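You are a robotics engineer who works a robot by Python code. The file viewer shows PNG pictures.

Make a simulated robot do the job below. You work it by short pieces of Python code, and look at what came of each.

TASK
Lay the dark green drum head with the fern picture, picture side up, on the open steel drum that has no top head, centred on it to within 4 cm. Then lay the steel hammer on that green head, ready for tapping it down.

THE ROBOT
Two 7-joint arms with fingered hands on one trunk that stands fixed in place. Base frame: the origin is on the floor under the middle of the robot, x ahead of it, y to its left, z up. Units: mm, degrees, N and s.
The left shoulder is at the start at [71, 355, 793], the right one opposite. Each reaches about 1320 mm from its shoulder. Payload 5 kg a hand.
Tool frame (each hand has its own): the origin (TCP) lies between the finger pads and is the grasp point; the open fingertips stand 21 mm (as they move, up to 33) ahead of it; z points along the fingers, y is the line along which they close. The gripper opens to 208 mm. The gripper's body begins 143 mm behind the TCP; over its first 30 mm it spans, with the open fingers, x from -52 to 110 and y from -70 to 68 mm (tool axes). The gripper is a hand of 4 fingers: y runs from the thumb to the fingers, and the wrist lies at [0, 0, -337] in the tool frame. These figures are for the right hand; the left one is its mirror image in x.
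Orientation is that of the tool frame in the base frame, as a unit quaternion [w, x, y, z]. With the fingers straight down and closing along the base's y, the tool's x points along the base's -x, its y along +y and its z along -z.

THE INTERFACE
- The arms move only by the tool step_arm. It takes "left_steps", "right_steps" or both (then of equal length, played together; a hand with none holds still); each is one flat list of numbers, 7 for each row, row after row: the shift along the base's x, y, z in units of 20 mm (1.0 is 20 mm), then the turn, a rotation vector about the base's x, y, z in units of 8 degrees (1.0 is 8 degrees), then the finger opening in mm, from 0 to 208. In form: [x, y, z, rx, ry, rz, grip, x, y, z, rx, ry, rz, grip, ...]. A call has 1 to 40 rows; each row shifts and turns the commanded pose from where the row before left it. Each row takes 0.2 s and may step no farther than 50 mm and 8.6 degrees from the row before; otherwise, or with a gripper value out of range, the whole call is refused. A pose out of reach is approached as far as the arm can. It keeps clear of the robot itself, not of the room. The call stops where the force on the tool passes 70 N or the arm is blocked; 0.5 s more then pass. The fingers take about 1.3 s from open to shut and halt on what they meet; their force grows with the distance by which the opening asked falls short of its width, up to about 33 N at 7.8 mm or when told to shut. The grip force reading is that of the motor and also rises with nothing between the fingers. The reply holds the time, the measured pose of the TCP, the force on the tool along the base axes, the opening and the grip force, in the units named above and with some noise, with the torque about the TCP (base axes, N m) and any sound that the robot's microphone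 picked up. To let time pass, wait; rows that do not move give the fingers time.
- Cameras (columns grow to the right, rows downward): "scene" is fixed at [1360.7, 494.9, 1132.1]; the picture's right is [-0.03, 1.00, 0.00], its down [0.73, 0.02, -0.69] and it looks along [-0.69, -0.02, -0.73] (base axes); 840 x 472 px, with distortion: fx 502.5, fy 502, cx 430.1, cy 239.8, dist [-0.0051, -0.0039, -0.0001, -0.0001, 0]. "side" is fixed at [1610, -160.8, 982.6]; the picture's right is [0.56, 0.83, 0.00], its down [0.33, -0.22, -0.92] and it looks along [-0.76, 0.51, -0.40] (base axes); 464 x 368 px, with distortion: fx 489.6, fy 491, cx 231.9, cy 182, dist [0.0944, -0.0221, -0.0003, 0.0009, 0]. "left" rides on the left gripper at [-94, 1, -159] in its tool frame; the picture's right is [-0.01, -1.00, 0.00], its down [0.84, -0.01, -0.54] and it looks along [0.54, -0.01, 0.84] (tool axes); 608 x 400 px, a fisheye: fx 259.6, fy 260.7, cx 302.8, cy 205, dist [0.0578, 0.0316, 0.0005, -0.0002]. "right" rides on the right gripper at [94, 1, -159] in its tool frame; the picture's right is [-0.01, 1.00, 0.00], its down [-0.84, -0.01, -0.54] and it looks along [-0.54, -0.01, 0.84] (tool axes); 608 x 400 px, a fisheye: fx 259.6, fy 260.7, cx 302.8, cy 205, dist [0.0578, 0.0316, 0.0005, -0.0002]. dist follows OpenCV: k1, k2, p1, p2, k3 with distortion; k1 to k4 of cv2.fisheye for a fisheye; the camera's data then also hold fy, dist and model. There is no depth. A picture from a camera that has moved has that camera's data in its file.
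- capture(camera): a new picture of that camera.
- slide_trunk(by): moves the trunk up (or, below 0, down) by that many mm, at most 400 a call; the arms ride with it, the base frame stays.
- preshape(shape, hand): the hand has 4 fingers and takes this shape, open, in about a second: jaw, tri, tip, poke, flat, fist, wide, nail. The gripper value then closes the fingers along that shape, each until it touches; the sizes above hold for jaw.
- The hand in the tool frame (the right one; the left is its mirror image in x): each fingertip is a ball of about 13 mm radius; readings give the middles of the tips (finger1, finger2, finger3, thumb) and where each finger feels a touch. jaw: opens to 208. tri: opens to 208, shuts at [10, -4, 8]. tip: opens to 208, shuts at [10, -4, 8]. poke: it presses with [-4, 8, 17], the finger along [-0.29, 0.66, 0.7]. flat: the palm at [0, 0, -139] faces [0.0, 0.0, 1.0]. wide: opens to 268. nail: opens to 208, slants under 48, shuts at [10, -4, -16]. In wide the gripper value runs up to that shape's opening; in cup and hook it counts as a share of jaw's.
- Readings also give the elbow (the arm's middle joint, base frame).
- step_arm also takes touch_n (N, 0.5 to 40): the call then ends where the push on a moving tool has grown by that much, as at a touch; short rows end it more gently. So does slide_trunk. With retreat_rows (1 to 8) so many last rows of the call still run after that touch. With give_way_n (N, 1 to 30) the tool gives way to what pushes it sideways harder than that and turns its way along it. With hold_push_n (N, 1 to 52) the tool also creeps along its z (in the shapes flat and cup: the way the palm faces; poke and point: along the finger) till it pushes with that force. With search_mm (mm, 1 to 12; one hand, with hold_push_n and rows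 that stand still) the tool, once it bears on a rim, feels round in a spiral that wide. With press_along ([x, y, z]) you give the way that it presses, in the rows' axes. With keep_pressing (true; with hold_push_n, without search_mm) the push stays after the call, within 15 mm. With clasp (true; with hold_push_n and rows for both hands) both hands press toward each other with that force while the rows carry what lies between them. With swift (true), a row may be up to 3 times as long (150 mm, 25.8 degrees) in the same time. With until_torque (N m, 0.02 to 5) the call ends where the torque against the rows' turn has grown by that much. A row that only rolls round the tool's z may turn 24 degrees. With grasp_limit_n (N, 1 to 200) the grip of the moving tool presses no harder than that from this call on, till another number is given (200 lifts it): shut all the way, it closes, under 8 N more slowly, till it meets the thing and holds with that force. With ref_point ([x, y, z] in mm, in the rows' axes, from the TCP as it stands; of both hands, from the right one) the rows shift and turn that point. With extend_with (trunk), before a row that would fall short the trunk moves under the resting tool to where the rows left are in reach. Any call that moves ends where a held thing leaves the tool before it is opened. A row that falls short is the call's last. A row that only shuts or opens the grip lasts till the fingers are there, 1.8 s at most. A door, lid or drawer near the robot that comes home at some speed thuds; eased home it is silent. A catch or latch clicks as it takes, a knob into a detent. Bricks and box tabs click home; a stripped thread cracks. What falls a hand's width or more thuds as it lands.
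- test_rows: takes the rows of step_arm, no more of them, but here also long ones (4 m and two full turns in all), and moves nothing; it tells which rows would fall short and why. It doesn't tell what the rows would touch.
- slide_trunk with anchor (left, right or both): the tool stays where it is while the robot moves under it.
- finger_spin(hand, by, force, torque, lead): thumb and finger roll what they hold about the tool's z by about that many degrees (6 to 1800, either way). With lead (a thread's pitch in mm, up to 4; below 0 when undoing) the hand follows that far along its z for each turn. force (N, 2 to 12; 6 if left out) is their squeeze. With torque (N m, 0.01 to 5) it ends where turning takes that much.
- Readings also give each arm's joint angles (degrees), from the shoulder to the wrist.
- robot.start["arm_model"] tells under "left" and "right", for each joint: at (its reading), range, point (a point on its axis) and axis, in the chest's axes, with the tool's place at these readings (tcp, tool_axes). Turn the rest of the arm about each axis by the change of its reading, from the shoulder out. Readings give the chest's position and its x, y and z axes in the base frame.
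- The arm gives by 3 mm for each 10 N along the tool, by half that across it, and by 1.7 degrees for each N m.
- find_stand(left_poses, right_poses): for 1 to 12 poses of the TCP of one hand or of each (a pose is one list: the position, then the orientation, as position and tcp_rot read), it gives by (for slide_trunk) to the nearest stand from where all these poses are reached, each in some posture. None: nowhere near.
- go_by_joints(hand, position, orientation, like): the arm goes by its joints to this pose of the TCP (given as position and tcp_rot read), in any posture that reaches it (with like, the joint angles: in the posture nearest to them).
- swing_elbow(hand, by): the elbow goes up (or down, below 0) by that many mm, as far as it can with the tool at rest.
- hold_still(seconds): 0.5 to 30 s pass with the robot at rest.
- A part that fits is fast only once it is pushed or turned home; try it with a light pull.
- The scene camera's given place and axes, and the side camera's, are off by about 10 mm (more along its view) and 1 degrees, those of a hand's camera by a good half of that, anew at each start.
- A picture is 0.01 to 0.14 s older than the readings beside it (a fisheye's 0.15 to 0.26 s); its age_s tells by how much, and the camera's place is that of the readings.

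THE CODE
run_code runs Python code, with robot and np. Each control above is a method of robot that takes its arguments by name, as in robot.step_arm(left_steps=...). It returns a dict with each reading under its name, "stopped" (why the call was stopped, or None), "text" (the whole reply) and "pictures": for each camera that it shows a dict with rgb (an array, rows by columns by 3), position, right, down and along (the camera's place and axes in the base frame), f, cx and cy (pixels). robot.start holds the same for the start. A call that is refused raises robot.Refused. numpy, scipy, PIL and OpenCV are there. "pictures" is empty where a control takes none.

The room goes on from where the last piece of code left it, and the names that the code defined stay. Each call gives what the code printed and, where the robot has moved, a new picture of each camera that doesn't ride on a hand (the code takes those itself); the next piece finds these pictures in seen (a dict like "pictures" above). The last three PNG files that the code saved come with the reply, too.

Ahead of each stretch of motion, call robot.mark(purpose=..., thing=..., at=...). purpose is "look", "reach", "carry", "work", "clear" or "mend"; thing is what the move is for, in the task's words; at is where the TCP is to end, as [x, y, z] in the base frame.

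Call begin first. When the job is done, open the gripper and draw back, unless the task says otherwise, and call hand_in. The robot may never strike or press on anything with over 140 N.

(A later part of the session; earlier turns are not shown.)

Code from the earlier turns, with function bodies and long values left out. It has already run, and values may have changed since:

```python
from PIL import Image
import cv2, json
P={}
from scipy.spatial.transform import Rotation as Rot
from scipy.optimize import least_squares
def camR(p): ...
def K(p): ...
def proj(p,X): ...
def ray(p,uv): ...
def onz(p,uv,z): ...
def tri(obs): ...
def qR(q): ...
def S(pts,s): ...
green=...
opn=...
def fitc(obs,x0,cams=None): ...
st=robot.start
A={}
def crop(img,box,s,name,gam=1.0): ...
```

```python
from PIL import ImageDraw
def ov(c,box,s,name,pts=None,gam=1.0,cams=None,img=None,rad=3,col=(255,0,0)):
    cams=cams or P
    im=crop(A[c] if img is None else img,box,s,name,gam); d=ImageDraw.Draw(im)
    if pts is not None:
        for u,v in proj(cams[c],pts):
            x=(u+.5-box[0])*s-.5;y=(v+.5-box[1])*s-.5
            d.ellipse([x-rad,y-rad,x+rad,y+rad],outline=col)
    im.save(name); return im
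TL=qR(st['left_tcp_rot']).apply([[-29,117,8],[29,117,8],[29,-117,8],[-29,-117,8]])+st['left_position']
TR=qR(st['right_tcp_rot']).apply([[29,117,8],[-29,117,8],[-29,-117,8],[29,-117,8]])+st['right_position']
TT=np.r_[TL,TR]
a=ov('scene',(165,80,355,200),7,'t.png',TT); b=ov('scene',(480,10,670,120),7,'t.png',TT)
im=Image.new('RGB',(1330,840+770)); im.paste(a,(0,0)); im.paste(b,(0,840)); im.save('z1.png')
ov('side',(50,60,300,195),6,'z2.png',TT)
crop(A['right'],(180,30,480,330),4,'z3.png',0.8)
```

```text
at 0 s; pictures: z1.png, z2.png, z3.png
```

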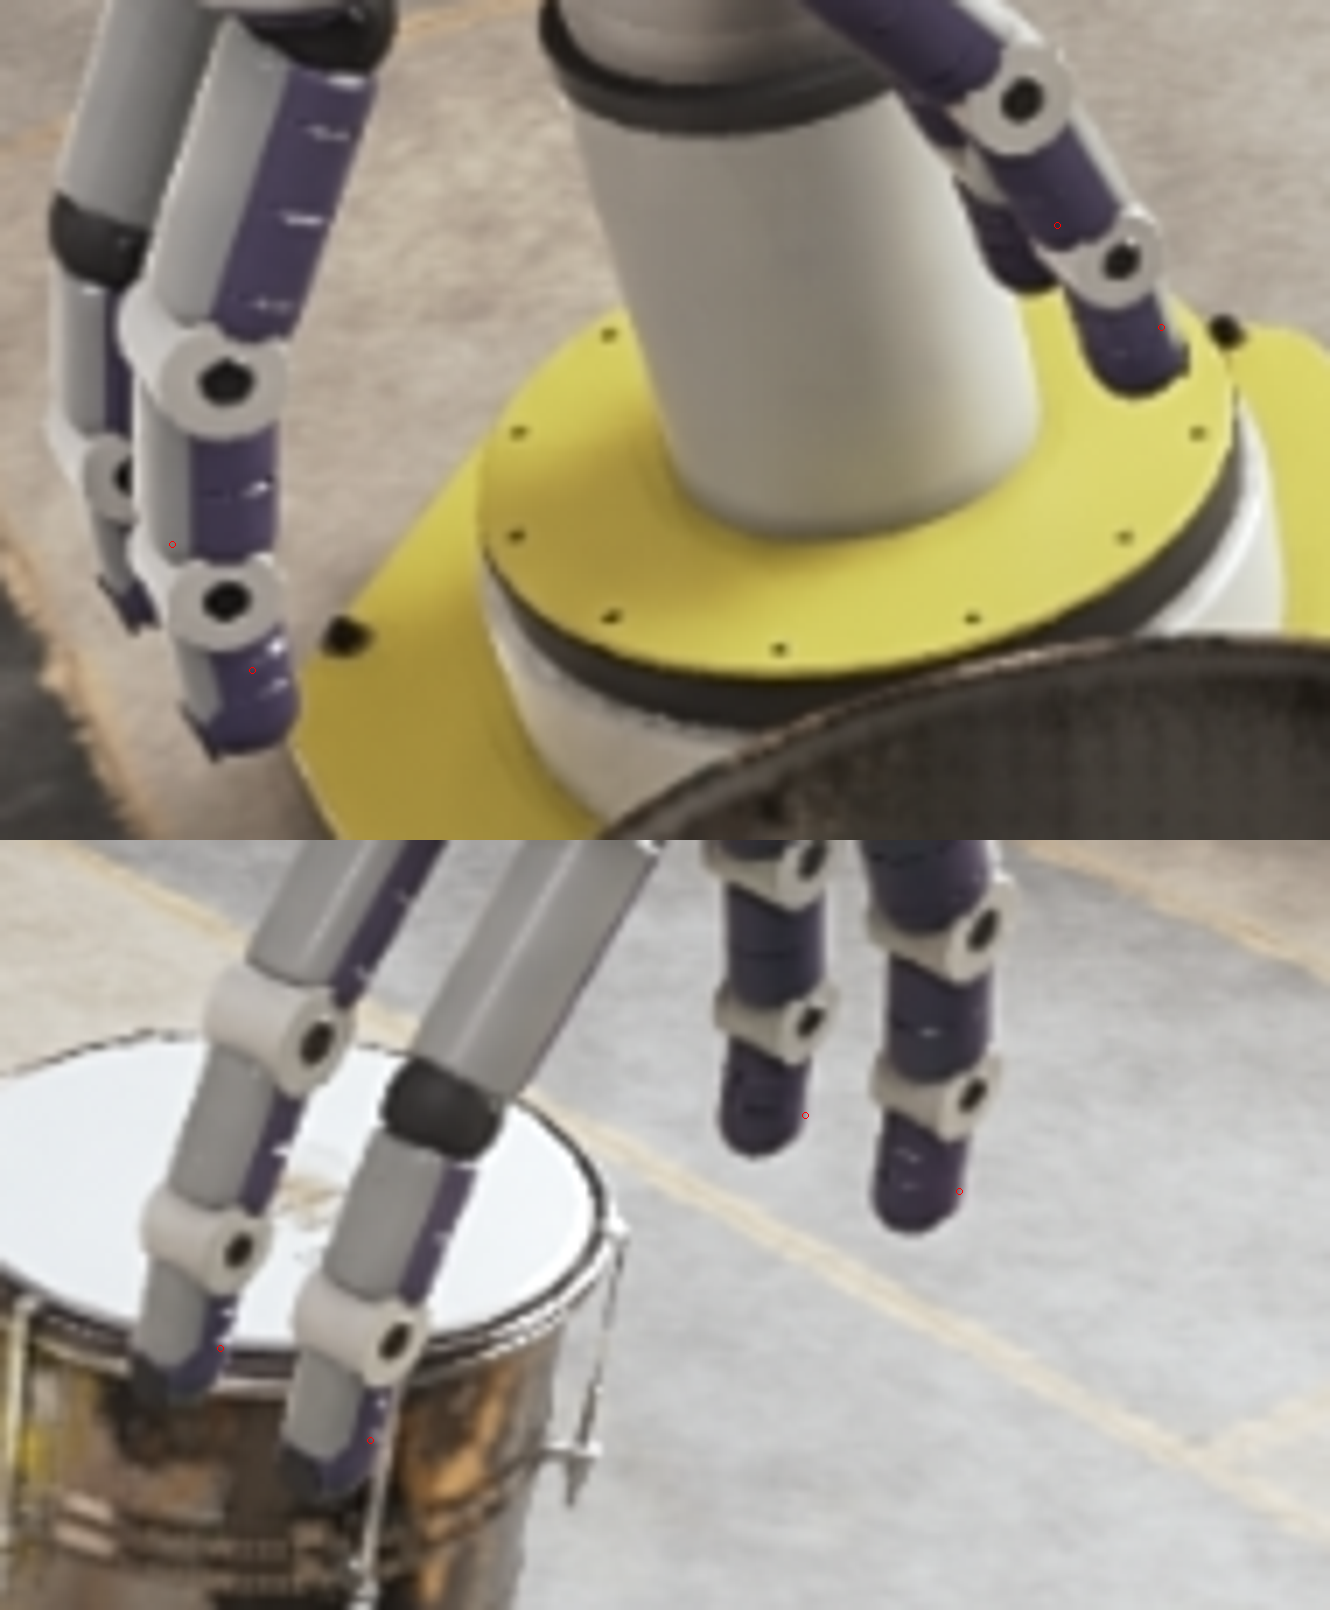

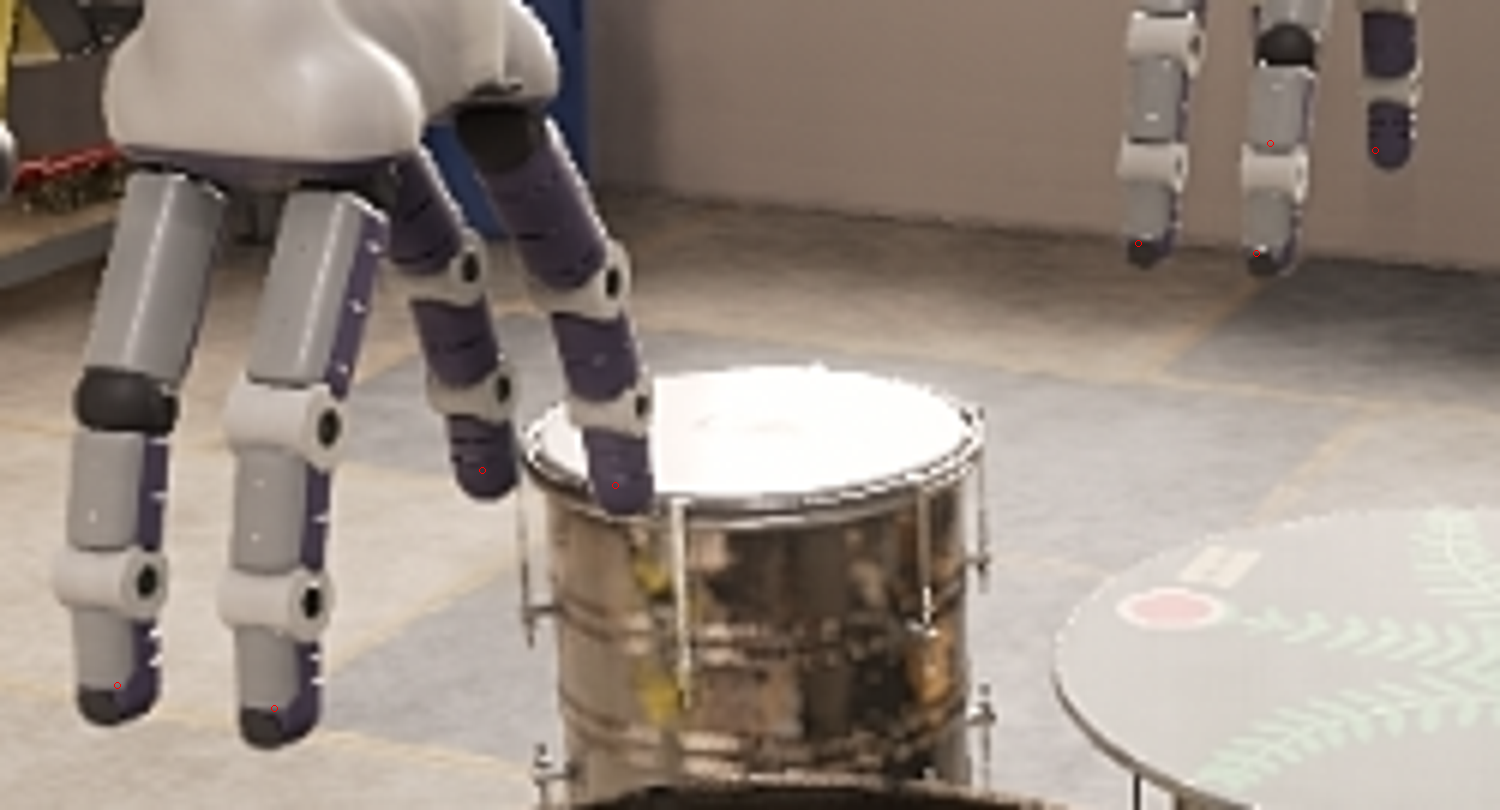

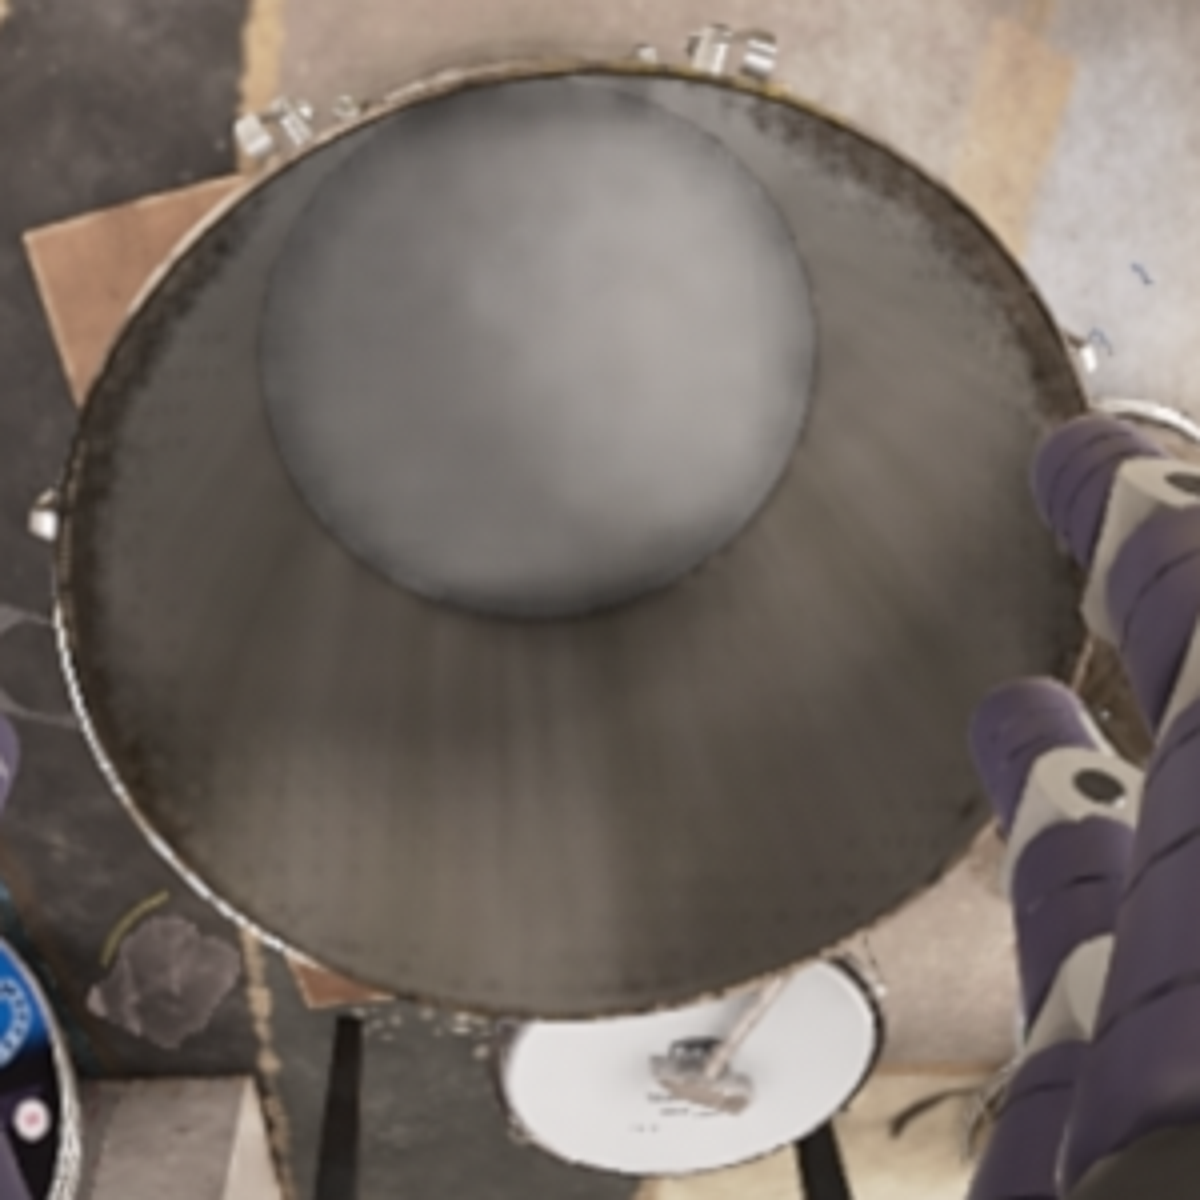

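```python
def C(pts,box,s): return (np.array(pts,float)+.5)/s-.5+np.array(box[:2])
known=[]
for X,uv in zip(TR,C([(1030,243),(1135,345),(238,698),(150,578)],(165,80),7)): known.append(('scene',X,uv))
for X,uv in zip(TL,C([(915,350),(761,275),(178,515),(327,608)],(480,10),7)): known.append(('scene',X,uv))
for X,uv in zip(TR,C([(485,470),(621,484),(279,709),(117,688)],(50,60),6)): known.append(('side',X,uv))
for X,uv in zip(TL[[0,2,3]],C([(1390,147),(1150,242),(1271,251)],(50,60),6)): known.append(('side',X,uv))
for X,uv in zip(TL,S([(288,305),(323,436),(871,440),(909,311)],2)): known.append(('left',X,uv))
for X,uv in zip(TR,S([(908,299),(874,428),(341,437),(301,309)],2)): known.append(('right',X,uv))
zs=lambda p:C(p,(215,135),6); zc=lambda p:C(p,(450,120),5); zh=lambda p:C(p,(410,300),7); zr=lambda p:C(p,(180,30),4)
feat={'red':{'scene':zc((353,173)),'side':zs((182,159)),'left':S((631,290),2),'right':S((1111,383),2)},
'18':{'scene':zc((995,270)),'side':zs((657,95)),'right':S((1120,521),2)},
'label':{'scene':zc((472,124)),'side':zs((230,117)),'left':S((540,283),2),'right':S((1148,388),2)},
'F1':{'scene':zc((783,632)),'side':zs((765,279))},'F2':{'scene':zc((897,726)),'side':zs((878,301))},'N2':{'scene':zc((1082,606)),'side':zs((910,214))},'N1':{'scene':zc((975,521)),'side':zs((800,203))},
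'stem':{'scene':zc((860,560)),'side':zs((760,238))},
'h_c1':{'scene':zh((865,622)),'side':zs((932,771))},'h_c2':{'scene':zh((886,706)),'side':zs((980,789))},'h_peen':{'scene':zh((528,705)),'side':zs((817,868))},
'h_end':{'scene':zh((497,155)),'side':zs((517,704))},'h_neck':{'scene':zh((668,648)),'side':zs((842,832))},
'112':{'scene':zh((798,1043)),'side':zs((1084,959)),'right':zr((645,1128))},
'board':{'scene':S((369,818),2),'right':zr((24,238))},'wd':{'scene':S((253,864),2),'right':S((300,171),2)},
'clip1':{'scene':zh((1265,662)),'side':zs((1098,741))},'clip2':{'scene':zh((832,275)),'side':zs((733,685))},'clip3':{'scene':zh((305,348)),'side':zs((518,818))},'clip4':{'scene':zh((100,843)),'side':zs((660,1045))},
}
fn=list(feat); cn=['scene','side','left','right']
green['scene']=zc([(92,380),(122,268),(200,175),(330,103),(520,73),(700,92),(900,148),(1070,238),(1180,360),(1231,500),(1215,610),(1140,718),(1000,795),(800,828),(600,808),(400,742),(220,630),(122,490)])
green['side']=zs([(64,215),(100,155),(200,100),(450,58),(620,64),(780,100),(900,145),(980,200),(1010,255),(980,310),(880,365),(700,398),(560,403),(380,385),(200,335),(100,280)])
opn['right']=zr([(56,570),(80,410),(170,265),(300,158),(450,85),(600,63),(780,92),(930,175),(1040,300),(1085,400),(950,870),(820,958),(680,1008),(550,1020),(400,1003),(280,950),(160,850),(85,720)])
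def adj(p,x):
    q=dict(p); R=Rot.from_rotvec(np.radians(x[3:6])); q['position']=p['position']+x[:3]
    for k in ('right','down','along'): q[k]=R.apply(p[k])
    return q
th=np.radians(np.arange(0,360,0.25))
def circ(c,t=th): return np.c_[c[0]+c[3]*np.cos(t),c[1]+c[3]*np.sin(t),np.full(len(t),c[2])]
def cres(p,uv,c):
    X=onz(p,uv,c[2]); d=X[:,:2]-c[:2]; a=np.arctan2(d[:,1],d[:,0])
    u0=proj(p,circ(c,a)); u1=proj(p,circ(c,a+1e-3)); t=u1-u0; t/=np.linalg.norm(t,axis=1)[:,None]
    e=uv-u0; return e[:,0]*t[:,1]-e[:,1]*t[:,0]
def unpack(x):
    cams={c:adj(P[c],x[6*i:6*i+6]) for i,c in enumerate(cn)}
    return cams,x[24:28],x[28:32],x[32:].reshape(-1,3)
def res(x):
    cams,g,o,F=unpack(x); r=[]
    for i,c in enumerate(cn):
        s=1 if i<2 else .55; r+=[x[6*i:6*i+3]/(7*s),x[6*i+3:6*i+6]/(.7*s)]
    for c,X,uv in known: r.append((proj(cams[c],X)[0]-uv)/(0.8 if c in('scene','side') else 2))
    for n,X in zip(fn,F):
        for c,uv in feat[n].items(): r.append((proj(cams[c],X)[0]-uv)/0.7)
        if n in('red','18','label','F1','F2','N1','N2','stem'): r.append([(X[2]-g[2])/0.5])
        if n=='wd': r.append([(X[2]-3)/3])
    for c,uv in green.items(): r.append(cres(cams[c],uv,g)/1.0)
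    for c,uv in opn.items(): r.append(cres(cams[c],uv,o)/1.2)
    return np.concatenate(r)
x0=np.r_[np.zeros(24),[570,797,424,232],[714,286,438,212],np.concatenate([tri([(P[c],uv) for c,uv in feat[n].items()])[0] for n in fn])]
sol=least_squares(res,x0,loss='soft_l1'); Q,G,O,F=unpack(sol.x)
np.set_printoptions(suppress=True,precision=1,linewidth=160)
print(sol.x[:24].reshape(4,6).round(2),G,O,np.std(sol.fun))
cov=np.linalg.inv(sol.jac.T@sol.jac); print(np.sqrt(np.diag(cov))[24:32])
FF=dict(zip(fn,F))
for n in fn: print(n,FF[n])
t36=np.radians(np.arange(0,360,5)); pts=np.r_[circ(G,t36),circ(O,t36)]
ov('scene',(190,120,720,472),3,'z1.png',pts,cams=Q,rad=2)
ov('side',(50,110,464,368),3,'z2.png',pts,cams=Q,rad=2)
ov('right',(180,30,608,330),3,'z3.png',pts,cams=Q,rad=2)
```

```text
[[ 3.2 -1.7  5.1 -0.2  0.  -0.8]
 [-3.9  5.2 -5.1 -0.1  0.2  0.2]
 [-1.  -5.   0.9 -0.2  0.   0. ]
 [ 2.6  0.9  4.1  0.4  0.1  0. ]] [569.6 795.4 424.  232.4] [714.  287.6 441.8 212.9] 0.5277988276728295
[1.6 1.3 1.4 0.7 1.2 1.  1.2 0.8]
red [416.1 689.5 424. ]
18 [484.4 966.8 424.1]
label [377.4 749.6 424. ]
F1 [705.8 822.6 424.1]
F2 [752.3 853.3 424. ]
N2 [690.1 941.7 424.1]
N1 [643.9 913.  424. ]
stem [666.4 861.4 424.1]
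h_c1 [964.3 659.4 348.7]
h_c2 [986.8 660.9 351.8]
h_peen [984.4 577.1 346. ]
h_end [816.9 580.2 329.5]
h_neck [964.9 612.9 337.3]
112 [1056.9  635.9  327.5]
board [850.5 -96.9   6.4]
wd [ 905.  -213.     1.9]
clip1 [963.2 760.8 327. ]
clip2 [853.8 667.5 328.3]
clip3 [876.9 526.9 327. ]
clip4 [1010.3  475.6  326.2]
at 0 s; pictures: z1.png, z2.png, z3.png
```

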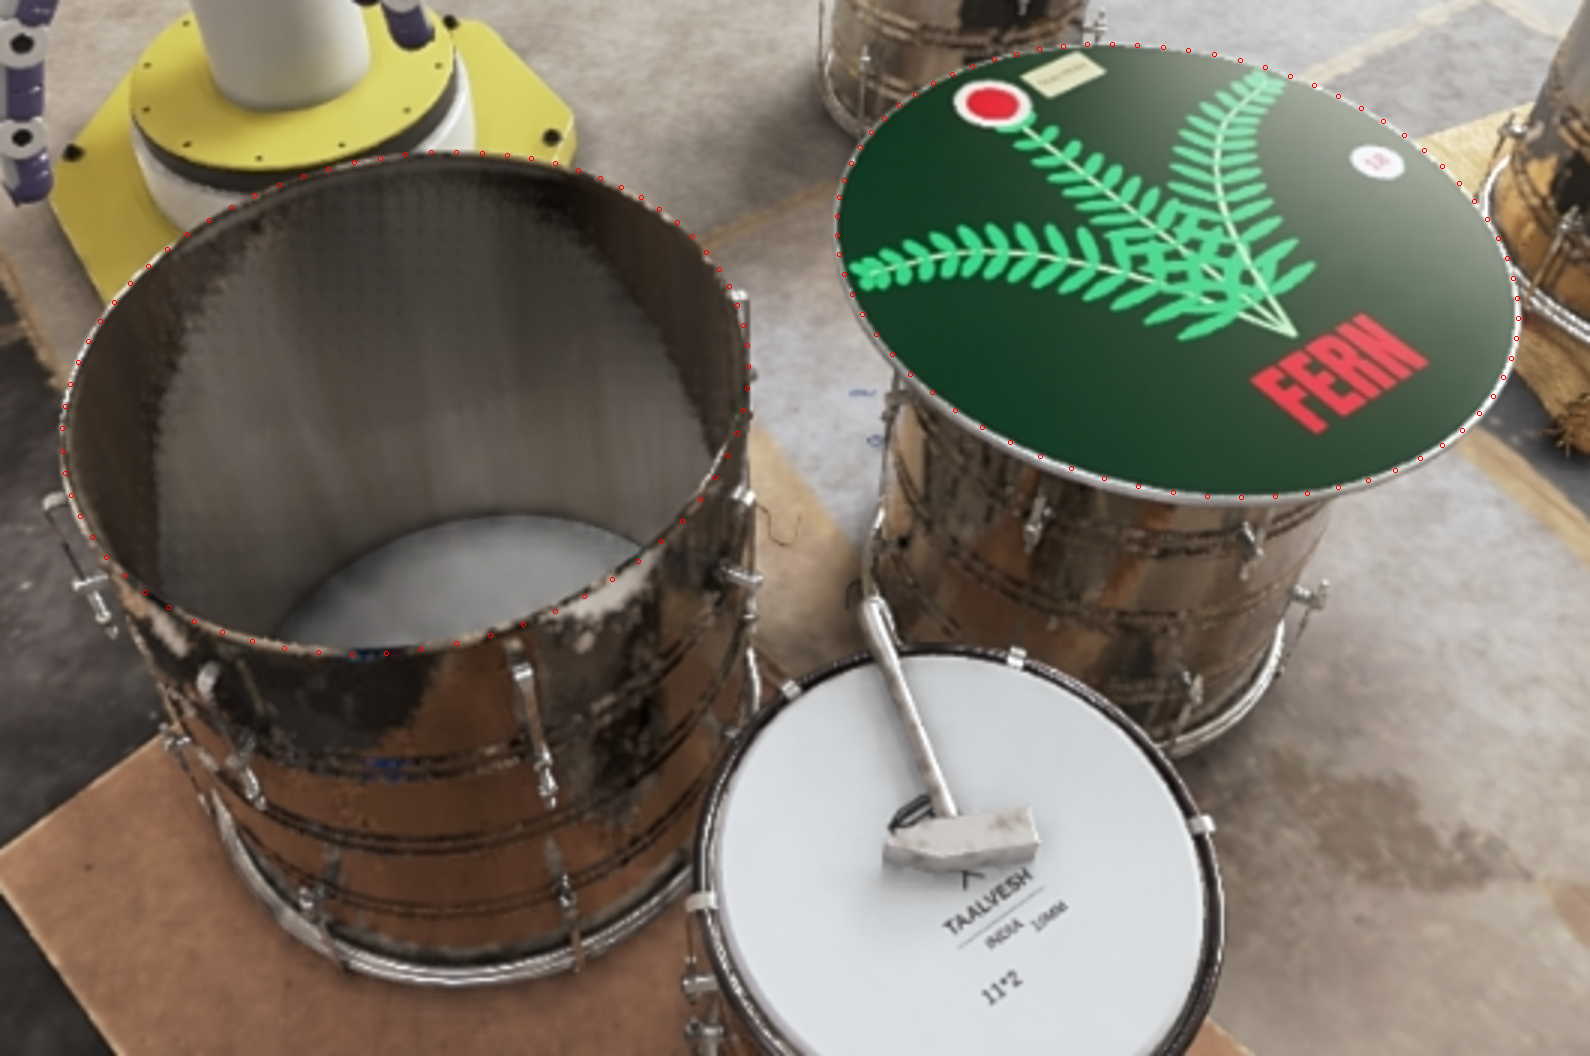

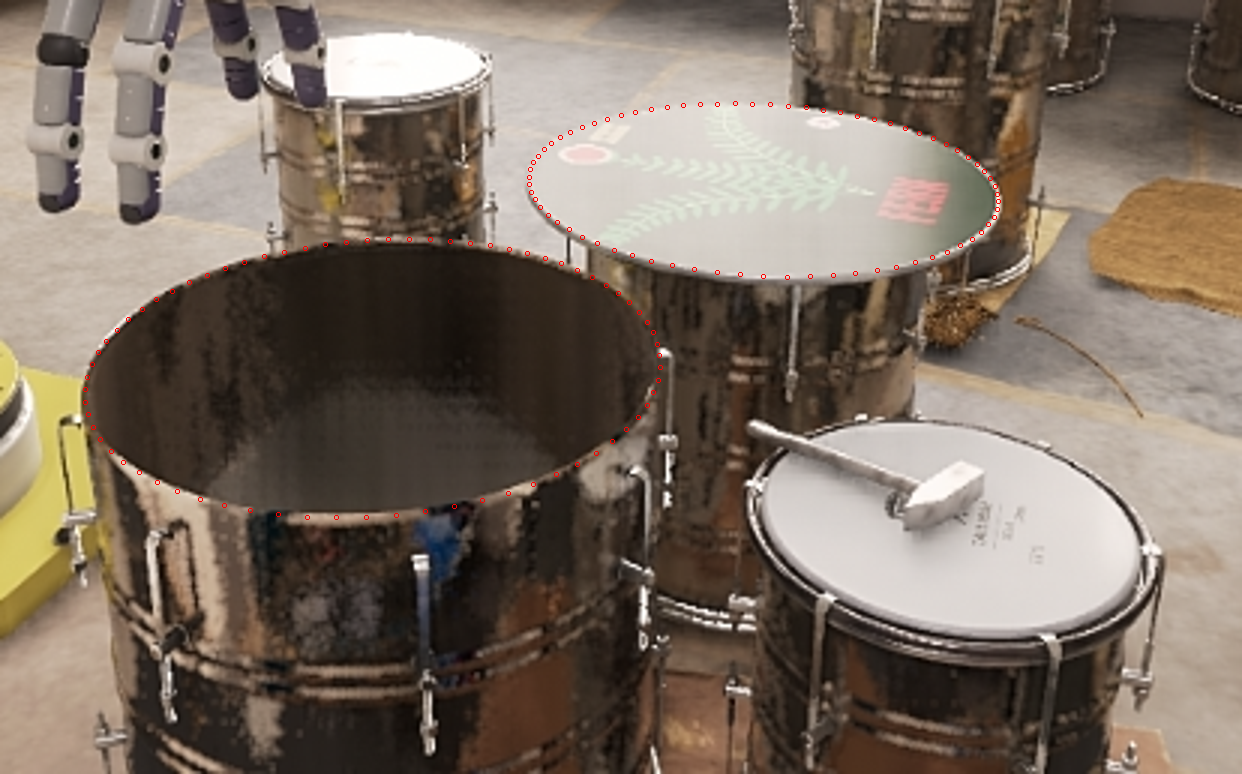

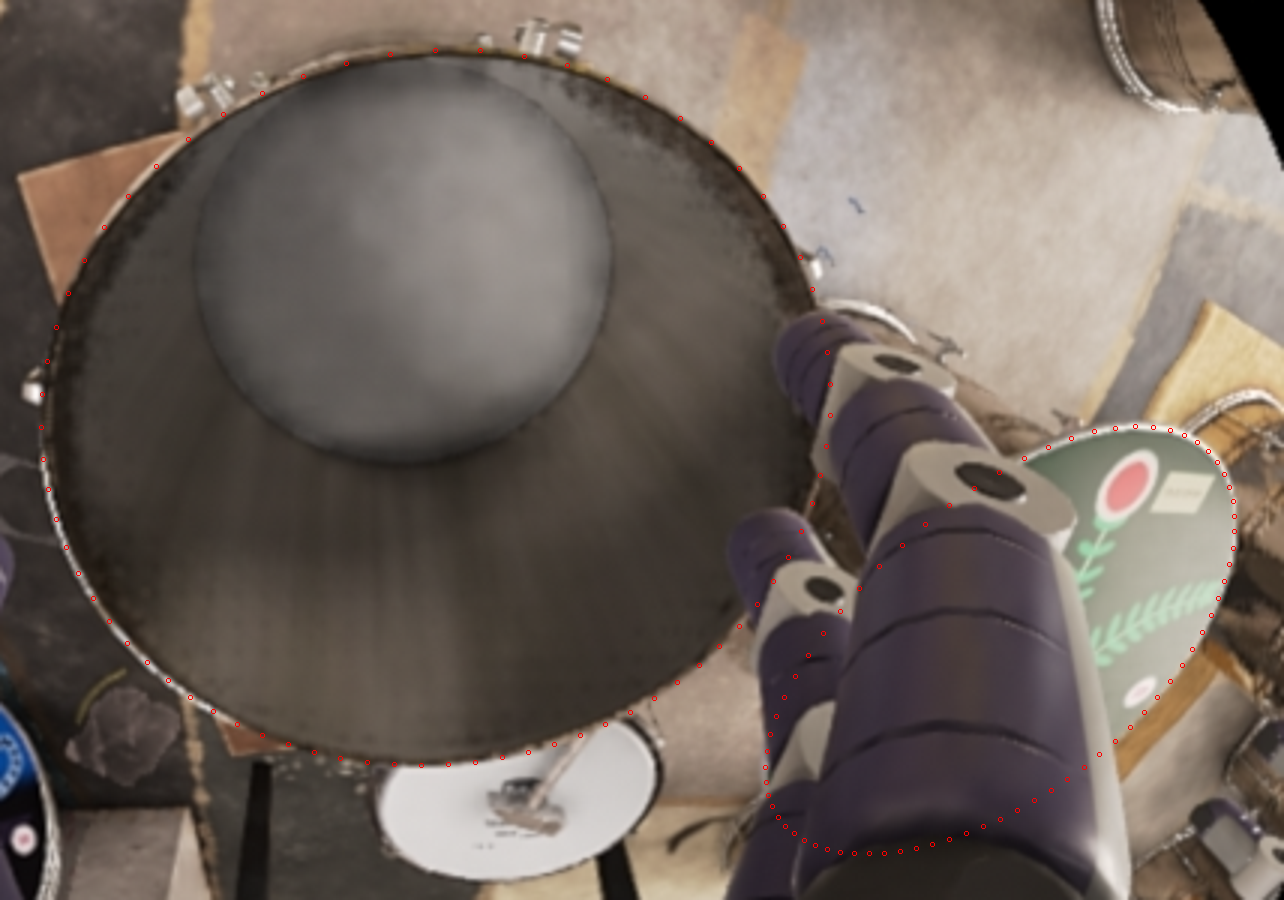

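```python
def sil(obs,x0):
    def r(x):
        o=[]
        for c,uv in obs:
            d=ray(Q[c],uv)[0][:2]; d/=np.linalg.norm(d); v=x[:2]-Q[c]['position'][:2]
            o.append(abs(d[0]*v[1]-d[1]*v[0])-x[2])
        return o
    s=least_squares(r,x0); return s.x,s.fun
print('support',sil([('side',zs((186,360))),('side',zs((860,430))),('side',zs((840,640))),('scene',zc((207,680))),('scene',zc((178,850))),('scene',zc((925,840))),('scene',zc((850,1000)))],[570,795,160]))
for nm,a,b in [('lug1',zs((595,607)),zc((428,862))),('lug2',zs((875,405)),zc((783,890))),('lug low',zs((845,520)),zc((880,988)))]:
    X,e=tri([(Q['side'],a),(Q['scene'],b)]); d=X[:2]-G[:2]; print(nm,X,e,np.linalg.norm(d),np.degrees(np.arctan2(d[1],d[0])))
s3=lambda p:C(p,(50,110),3); c3=lambda p:C(p,(190,120),3)
for nm,obs in [('hk1',[('side',s3((421,560))),('scene',c3((207,682)))]),('hk2',[('side',s3((641,473))),('scene',c3((523,670)))]),('hk3',[('side',s3((667,354))),('scene',c3((745,497)))]),('hk4',[('side',s3((154,538))),('scene',c3((52,503))),('right',zr((42,522)))]),('hk5',[('side',s3((66,421))),('right',zr((252,138)))]),('hk6',[('scene',c3((740,297))),('right',zr((1087,357)))])]:
    X,e=tri([(Q[c],uv) for c,uv in obs]); d=X[:2]-O[:2]; print(nm,X,e,np.linalg.norm(d).round(),np.degrees(np.arctan2(d[1],d[0])).round())
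sm={'scene':S([(935,115),(960,85),(1005,74),(1110,88),(1138,125),(1110,160),(980,158)],2),'side':s3([(260,70),(380,33),(450,38),(493,62),(450,92),(350,102)]),'left':S([(335,500),(400,522),(440,580),(425,618),(380,630),(345,625)],2)}
print('small drum',fitc(sm,[-50,700,350,140],Q))
bg={'scene':S([(1484,112),(1520,80),(1600,72),(1520,165),(1600,205),(1670,218)],2),'side':S([(940,275),(1000,251),(1100,247),(1200,263),(1227,285),(1150,310),(1030,306)],3)}
print('big drum',fitc(bg,[250,1400,450,180],Q))
hd={'scene':zh([(145,720),(190,480),(330,350),(480,285),(650,272),(850,315),(1050,420),(1200,600),(1268,850),(1230,1050),(200,1020),(290,1160)]),'side':zs([(535,850),(580,760),(700,705),(850,697),(1050,742),(1200,830),(1290,970),(1230,1075),(1050,1122),(850,1095),(650,1000)])}
HD,e=fitc(hd,[990,620,327,140],Q); print('hammer drum',HD,e)
```

```text
support (array([568.3, 798.2, 172.5]), array([ 0.8,  0.1,  1.2, -2.4,  1.5, -0.8, -0.4]))
lug1 [727.  703.2 298.8] [array([-1.3, -1. ]), array([0.9, 2. ])] 182.4278472861545 -30.36028010800099
lug2 [804.8 802.5 400.4] [array([1.9, 1.2]), array([-1.6, -2.8])] 235.36979741321588 1.7290640100583226
lug low [755.7 871.1 292. ] [array([6.8, 3.8]), array([-6. , -9.4])] 200.97196091513885 22.13587467872969
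hk1 [928.8 203.2 417.9] [array([0.6, 0.5]), array([-0.3, -0.8])] 231.0 -21.0
hk2 [922.5 377.1 417. ] [array([-0.7, -0.6]), array([0.4, 1.1])] 227.0 23.0
hk3 [798.6 498.5 415.9] [array([-0.2, -0.2]), array([0.2, 0.3])] 227.0 68.0
hk4 [805.   77.1 414.3] [array([ 0.6, -0.1]), array([-0.4, -0. ]), array([-0.1, -0.4])] 229.0 -67.0
hk5 [631.9  74.5 415.7] [array([ 0.5, -0. ]), array([-0.5, -0.6])] 228.0 -111.0
hk6 [460.7 488.2 245.9] [array([-2.7,  3. ]), array([4.3, 0.9])] 323.0 142.0
small drum (array([-178.2,  756.1,  357.8,  161.7]), np.float64(5.522828705665056))
big drum (array([ 127.1, 1515.4,  482.6,  205.4]), np.float64(5.004185106364728))
hammer drum [987.2 617.7 326.2 135.2] 2.970191374707649
at 0 s; pictures: none, as the robot has not moved
```

```python
def toolR(head,pitch=0,ydown=True):
    h=np.radians(head);p=np.radians(pitch)  # pitch>0: fingers point up
    z=np.array([np.cos(h)*np.cos(p),np.sin(h)*np.cos(p),np.sin(p)])
    up=np.array([-np.cos(h)*np.sin(p),-np.sin(h)*np.sin(p),np.cos(p)])
    y=-up if ydown else up
    return Rot.from_matrix(np.c_[np.cross(y,z),y,z])
def hv(h): return np.array([np.cos(np.radians(h)),np.sin(np.radians(h)),0.])
def Rq(R): q=R.as_quat(); return [q[3],q[0],q[1],q[2]]
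def pose(r,h): return np.array(r[h+'_position'],float),qR(r[h+'_tcp_rot'])
def rows(p0,R0,seq):
    out=[]
    for p,R,g in seq:
        out+=list((np.array(p)-p0)/20)+list(np.degrees((R*R0.inv()).as_rotvec())/8)+[float(g)]; p0=np.array(p);R0=R
    return [float(v) for v in out]
AM=st['arm_model']
def fk(h,q,r):
    m=AM[h]; R=Rot.identity(); t=np.zeros(3); pts=[]
    for i in range(7):
        a=np.array(m['axis'][i]);a/=np.linalg.norm(a); pt=np.array(m['point'][i]); pts.append(R.apply(pt)+t)
        Ri=Rot.from_rotvec(a*np.radians(q[i]-m['at'][i])); t=R.apply(pt-Ri.apply(pt))+t; R=R*Ri
    Cx=np.array(r['chest axes']).T; cp=np.array(r['chest position'])
    T=np.array(m['tool_axes']).T
    return Cx@(R.apply(m['tcp'])+t)+cp, Rot.from_matrix(Cx@R.as_matrix()@T), np.array(pts)@Cx.T+cp
p,R,pts=fk('left',st['left_joint angles'],st); print(p,Rq(R),pts)
pL,RL=pose(st,'left')
for yd in (True,False):
  for h1,h2 in [(-45,-45),(-25,-45),(-25,-22),(0,0),(30,0)]:
    a=np.r_[G[:2],420]-209*hv(h1); b=np.r_[O[:2],446]-234*hv(h2); R1=toolR(h1,0,yd);R2=toolR(h2,0,yd)
    seq=[(a-90*hv(h1),R1,60),(a,R1,60),(a+[0,0,70],R1,0),(b+[0,0,45],R2,0),(b,R2,0),(b-80*hv(h2),R2,50)]
    try: print(yd,h1,h2,robot.test_rows(left_steps=rows(pL,RL,seq))['text'])
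    except Exception as e: print(yd,h1,h2,e)
```

```text
[439.5 737.5 653.3] [np.float64(0.0011598419365846785), np.float64(-0.3182982862894129), np.float64(0.9479898581121631), np.float64(0.0002909095840426377)] [[  71.5  268.3  793.7]
 [  71.5  355.   793.7]
 [  31.2  482.7  867.6]
 [ -27.2  789.8 1043.3]
 [ 127.8  794.5 1038.2]
 [ 438.7  737.   990.3]
 [ 438.8  737.1  935.4]]
True -45 -45 every row is in reach
left fingertips at the last pose, as now bent (base frame): [[519.0, 526.0, 330.0], [478.0, 485.0, 330.0], [478.0, 484.0, 564.0], [519.0, 526.0, 564.0]]
True -25 -45 every row is in reach
left fingertips at the last pose, as now bent (base frame): [[519.0, 526.0, 330.0], [478.0, 485.0, 330.0], [478.0, 484.0, 564.0], [519.0, 526.0, 564.0]]
True -25 -22 left hand would fall short: row 4, 5, 6 (row 4: joint 2, 3 at its end (1 is at the shoulder); short by 120.0 mm and 1.0 degrees; another posture of the arm reaches the last pose; with extend_with the robot looks for a place from which the rows are in reach)
left fingertips at the last pose, as now bent (base frame): [[442.0, 431.0, 330.0], [420.0, 377.0, 330.0], [420.0, 376.0, 564.0], [442.0, 430.0, 564.0]]
True 0 0 left hand would fall short: row 4, 5, 6 (row 4: joint 2, 7 at its end (1 is at the shoulder); short by 430.0 mm and 1.0 degrees; the last pose is in reach with the trunk moved by 50.0 mm; with extend_with the robot looks for a place from which the rows are in reach)
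left fingertips at the last pose, as now bent (base frame): [[409.0, 318.0, 330.0], [409.0, 260.0, 330.0], [409.0, 260.0, 564.0], [409.0, 318.0, 564.0]]
True 30 0 left hand would fall short: row 1, 2, 3, 4, 5, 6 (row 1: joint 4 at its end (1 is at the shoulder); short by 179.0 mm and 74.0 degrees; the last pose is in reach with the trunk moved by 50.0 mm; with extend_with the robot looks for a place from which the rows are in reach)
left fingertips at the last pose, as now bent (base frame): [[408.0, 318.0, 330.0], [409.0, 260.0, 330.0], [409.0, 260.0, 564.0], [409.0, 318.0, 564.0]]
False -45 -45 left hand would fall short: row 1 (row 1: joint 6 at its end (1 is at the shoulder); short by 11.0 mm and 5.0 degrees; another posture of the arm reaches the last pose; with extend_with the robot looks for a place from which the rows are in reach)
left fingertips at the last pose, as now bent (base frame): [[477.0, 485.0, 564.0], [519.0, 526.0, 564.0], [519.0, 526.0, 330.0], [478.0, 485.0, 330.0]]
False -25 -45 left hand would fall short: row 1, 2 (row 1: joint 4 at its end (1 is at the shoulder); short by 224.0 mm and 110.0 degrees; another posture of the arm reaches the last pose; with extend_with the robot looks for a place from which the rows are in reach)
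left fingertips at the last pose, as now bent (base frame): [[478.0, 485.0, 564.0], [519.0, 526.0, 564.0], [519.0, 526.0, 330.0], [478.0, 485.0, 330.0]]
False -25 -22 left hand would fall short: row 1, 2, 4, 5, 6 (row 1: joint 4 at its end (1 is at the shoulder); short by 224.0 mm and 110.0 degrees; another posture of the arm reaches the last pose; with extend_with the robot looks for a place from which the rows are in reach)
left fingertips at the last pose, as now bent (base frame): [[420.0, 376.0, 564.0], [442.0, 430.0, 564.0], [442.0, 430.0, 330.0], [420.0, 377.0, 330.0]]
False 0 0 left hand would fall short: row 1, 2, 3, 4, 5, 6 (row 1: joint 4 at its end (1 is at the shoulder); short by 218.0 mm and 107.0 degrees; the last pose is in reach with the trunk moved by 50.0 mm; with extend_with the robot looks for a place from which the rows are in reach)
left fingertips at the last pose, as now bent (base frame): [[409.0, 260.0, 564.0], [409.0, 318.0, 564.0], [409.0, 318.0, 330.0], [409.0, 260.0, 330.0]]
False 30 0 left hand would fall short: row 1, 2, 3, 4, 5, 6 (row 1: joint 4 at its end (1 is at the shoulder); short by 208.0 mm and 92.0 degrees; the last pose is in reach with the trunk moved by 50.0 mm; with extend_with the robot looks for a place from which the rows are in reach)
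left fingertips at the last pose, as now bent (base frame): [[408.0, 260.0, 564.0], [409.0, 318.0, 564.0], [409.0, 318.0, 330.0], [409.0, 260.0, 330.0]]
at 0 s; pictures: scene, side
```

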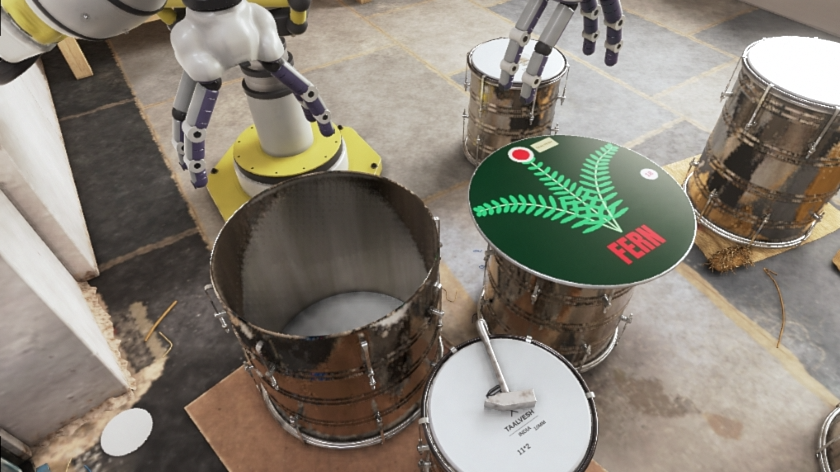

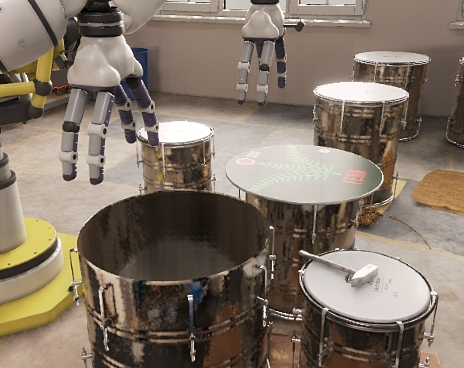

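```python
for uv in [(760,55),(1087,357),(252,138),(42,522)]:
    X=onz(Q['right'],zr(uv),416)[0]; d=X[:2]-O[:2]; print(np.linalg.norm(d).round(),np.degrees(np.arctan2(d[1],d[0])).round(1))
def oncyl(p,uv,c,r):
    d=ray(p,uv)[0]; o=p['position'][:2]-c[:2]; a=d[:2]@d[:2]; b=o@d[:2]; D=b*b-a*(o@o-r*r)
    out=[]
    for s in (-1,1):
        X=p['position']+d*(-b+s*np.sqrt(max(D,0)))/a; out.append((np.degrees(np.arctan2(X[1]-c[1],X[0]-c[0])).round(),X[2].round()))
    return out,D>0
Sc=np.array([568.3,798.2])
for c,uv in [('side',zs((147,350))),('side',zs((595,607))),('side',zs((875,405))),('scene',zc((428,862))),('scene',zc((783,890))),('scene',zc((185,665))),('right',C((1065,418),(180,30),3))]:
    print(c,oncyl(Q[c],uv,Sc,190))
rng=np.array(AM['left']['range'])
def ik(p,R,q0,r,h='left'):
    def f(q):
        pp,RR,_=fk(h,q,r); return np.r_[pp-p,np.degrees((RR*R.inv()).as_rotvec())*5,(q-q0)*0.03]
    s=least_squares(f,np.clip(q0,rng[:,0]+.1,rng[:,1]-.1),bounds=(rng[:,0],rng[:,1])); return s.x,np.linalg.norm(s.fun[:6])
for h1,h2 in [(-39,-39),(-30,-39),(-30,-35)]:
    a=np.r_[G[:2],420]-209*hv(h1); b=np.r_[O[:2],446]-234*hv(h2); R1=toolR(h1);R2=toolR(h2)
    seq=[(a-70*hv(h1),R1,60),(a,R1,60),(a+[0,0,70],R1,0),(b+[0,0,45],R2,0),(b,R2,0),(b-70*hv(h2),R2,50)]
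    print(h1,h2,robot.test_rows(left_steps=rows(pL,RL,seq))['text'].split('\n')[0])
    q=np.array(st['left_joint angles']); p0,R0=pL,RL
    for p,R,g in seq:
        for s in np.linspace(0,1,9)[1:]:
            q,e=ik(p0+(p-p0)*s,Rot.from_rotvec((R*R0.inv()).as_rotvec()*s)*R0,q,st)
        p0,R0=p,R; pts=fk('left',q,st)[2]; print('  ',q.round(),round(e,1),'elbow',pts[3].round(),'wrist',pts[5].round())
crop(A['left'],(0,0,608,400),2,'z1.png',0.8)
```

```text
226.0 -156.2
228.0 159.0
227.0 -111.1
228.0 -66.7
side ([(np.float64(-125.0), np.float64(342.0)), (np.float64(-125.0), np.float64(342.0))], np.False_)
side ([(np.float64(-30.0), np.float64(298.0)), (np.float64(121.0), np.float64(94.0))], np.True_)
side ([(np.float64(20.0), np.float64(365.0)), (np.float64(60.0), np.float64(305.0))], np.True_)
scene ([(np.float64(-31.0), np.float64(310.0)), (np.float64(175.0), np.float64(-149.0))], np.True_)
scene ([(np.float64(11.0), np.float64(325.0)), (np.float64(110.0), np.float64(-10.0))], np.True_)
scene ([(np.float64(-82.0), np.float64(281.0)), (np.float64(-116.0), np.float64(158.0))], np.True_)
right ([(np.float64(-163.0), np.float64(299.0)), (np.float64(-163.0), np.float64(299.0))], np.False_)
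-39 -39 left hand would fall short: row 5 (row 5: joint 3, 7 at its end (1 is at the shoulder); short by 21.0 mm and 0.0 degrees; another posture of the arm reaches the last pose; with extend_with the robot looks for a place from which the rows are in reach)
   [ 136.  119. -144.   54.   -3.   96. -118.] 0.0 elbow [-100.  811.  639.] wrist [  91. 1183.  420.]
   [ 135.  120. -143.   64.   -3.   87. -118.] 0.0 elbow [-109.  808.  640.] wrist [ 145. 1139.  420.]
   [ 127.  121. -131.   70.   -4.   84. -112.] 0.0 elbow [-136.  806.  672.] wrist [ 145. 1139.  490.]
   [ 117.  114. -147.  132.   33.   27. -162.] 0.1 elbow [-104.  829.  715.] wrist [270. 647. 491.]
   [ 110.  106. -147.  128.   43.   34. -172.] 12.1 elbow [-48. 850. 746.] wrist [274. 658. 459.]
   [ 102.  112. -143.  127.   36.   41. -168.] 0.0 elbow [-102.  835.  764.] wrist [216. 691. 446.]
-30 -39 left hand would fall short: row 5 (row 5: joint 3, 7 at its end (1 is at the shoulder); short by 23.0 mm and 0.0 degrees; another posture of the arm reaches the last pose; with extend_with the robot looks for a place from which the rows are in reach)
   [ 132.  134. -130.   72.  -12.   82. -113.] 0.0 elbow [-204.  743.  609.] wrist [  36. 1103.  420.]
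   [ 133.  133. -133.   79.  -12.   74. -112.] 0.0 elbow [-196.  745.  601.] wrist [  97. 1068.  420.]
   [ 127.  134. -125.   85.  -11.   72. -107.] 0.0 elbow [-216.  745.  633.] wrist [  97. 1068.  490.]
   [ 117.  114. -147.  132.   33.   27. -162.] 0.2 elbow [-104.  829.  715.] wrist [270. 647. 491.]
   [ 110.  106. -147.  128.   43.   34. -172.] 12.1 elbow [-48. 850. 746.] wrist [274. 658. 459.]
   [ 102.  112. -143.  127.   36.   41. -168.] 0.0 elbow [-102.  835.  764.] wrist [216. 691. 446.]
-30 -35 left hand would fall short: row 4, 5, 6 (row 4: joint 3, 7 at its end (1 is at the shoulder); short by 14.0 mm and 0.0 degrees; another posture of the arm reaches the last pose; with extend_with the robot looks for a place from which the rows are in reach)
   [ 132.  134. -130.   72.  -12.   82. -113.] 0.0 elbow [-204.  743.  609.] wrist [  36. 1103.  420.]
   [ 133.  133. -133.   79.  -12.   74. -112.] 0.0 elbow [-196.  745.  601.] wrist [  97. 1068.  420.]
   [ 127.  134. -125.   85.  -11.   72. -107.] 0.0 elbow [-216.  745.  633.] wrist [  97. 1068.  490.]
   [ 115.  116. -147.  136.   42.   24. -172.] 8.3 elbow [-120.  823.  718.] wrist [248. 623. 500.]
   [ 111.  111. -147.  132.   42.   28. -172.] 27.6 elbow [-86. 838. 737.] wrist [254. 641. 475.]
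   [ 105.  117. -147.  131.   37.   36. -172.] 5.4 elbow [-140.  818.  750.] wrist [190. 660. 452.]
at 0 s; pictures: scene, side, z1.png
```

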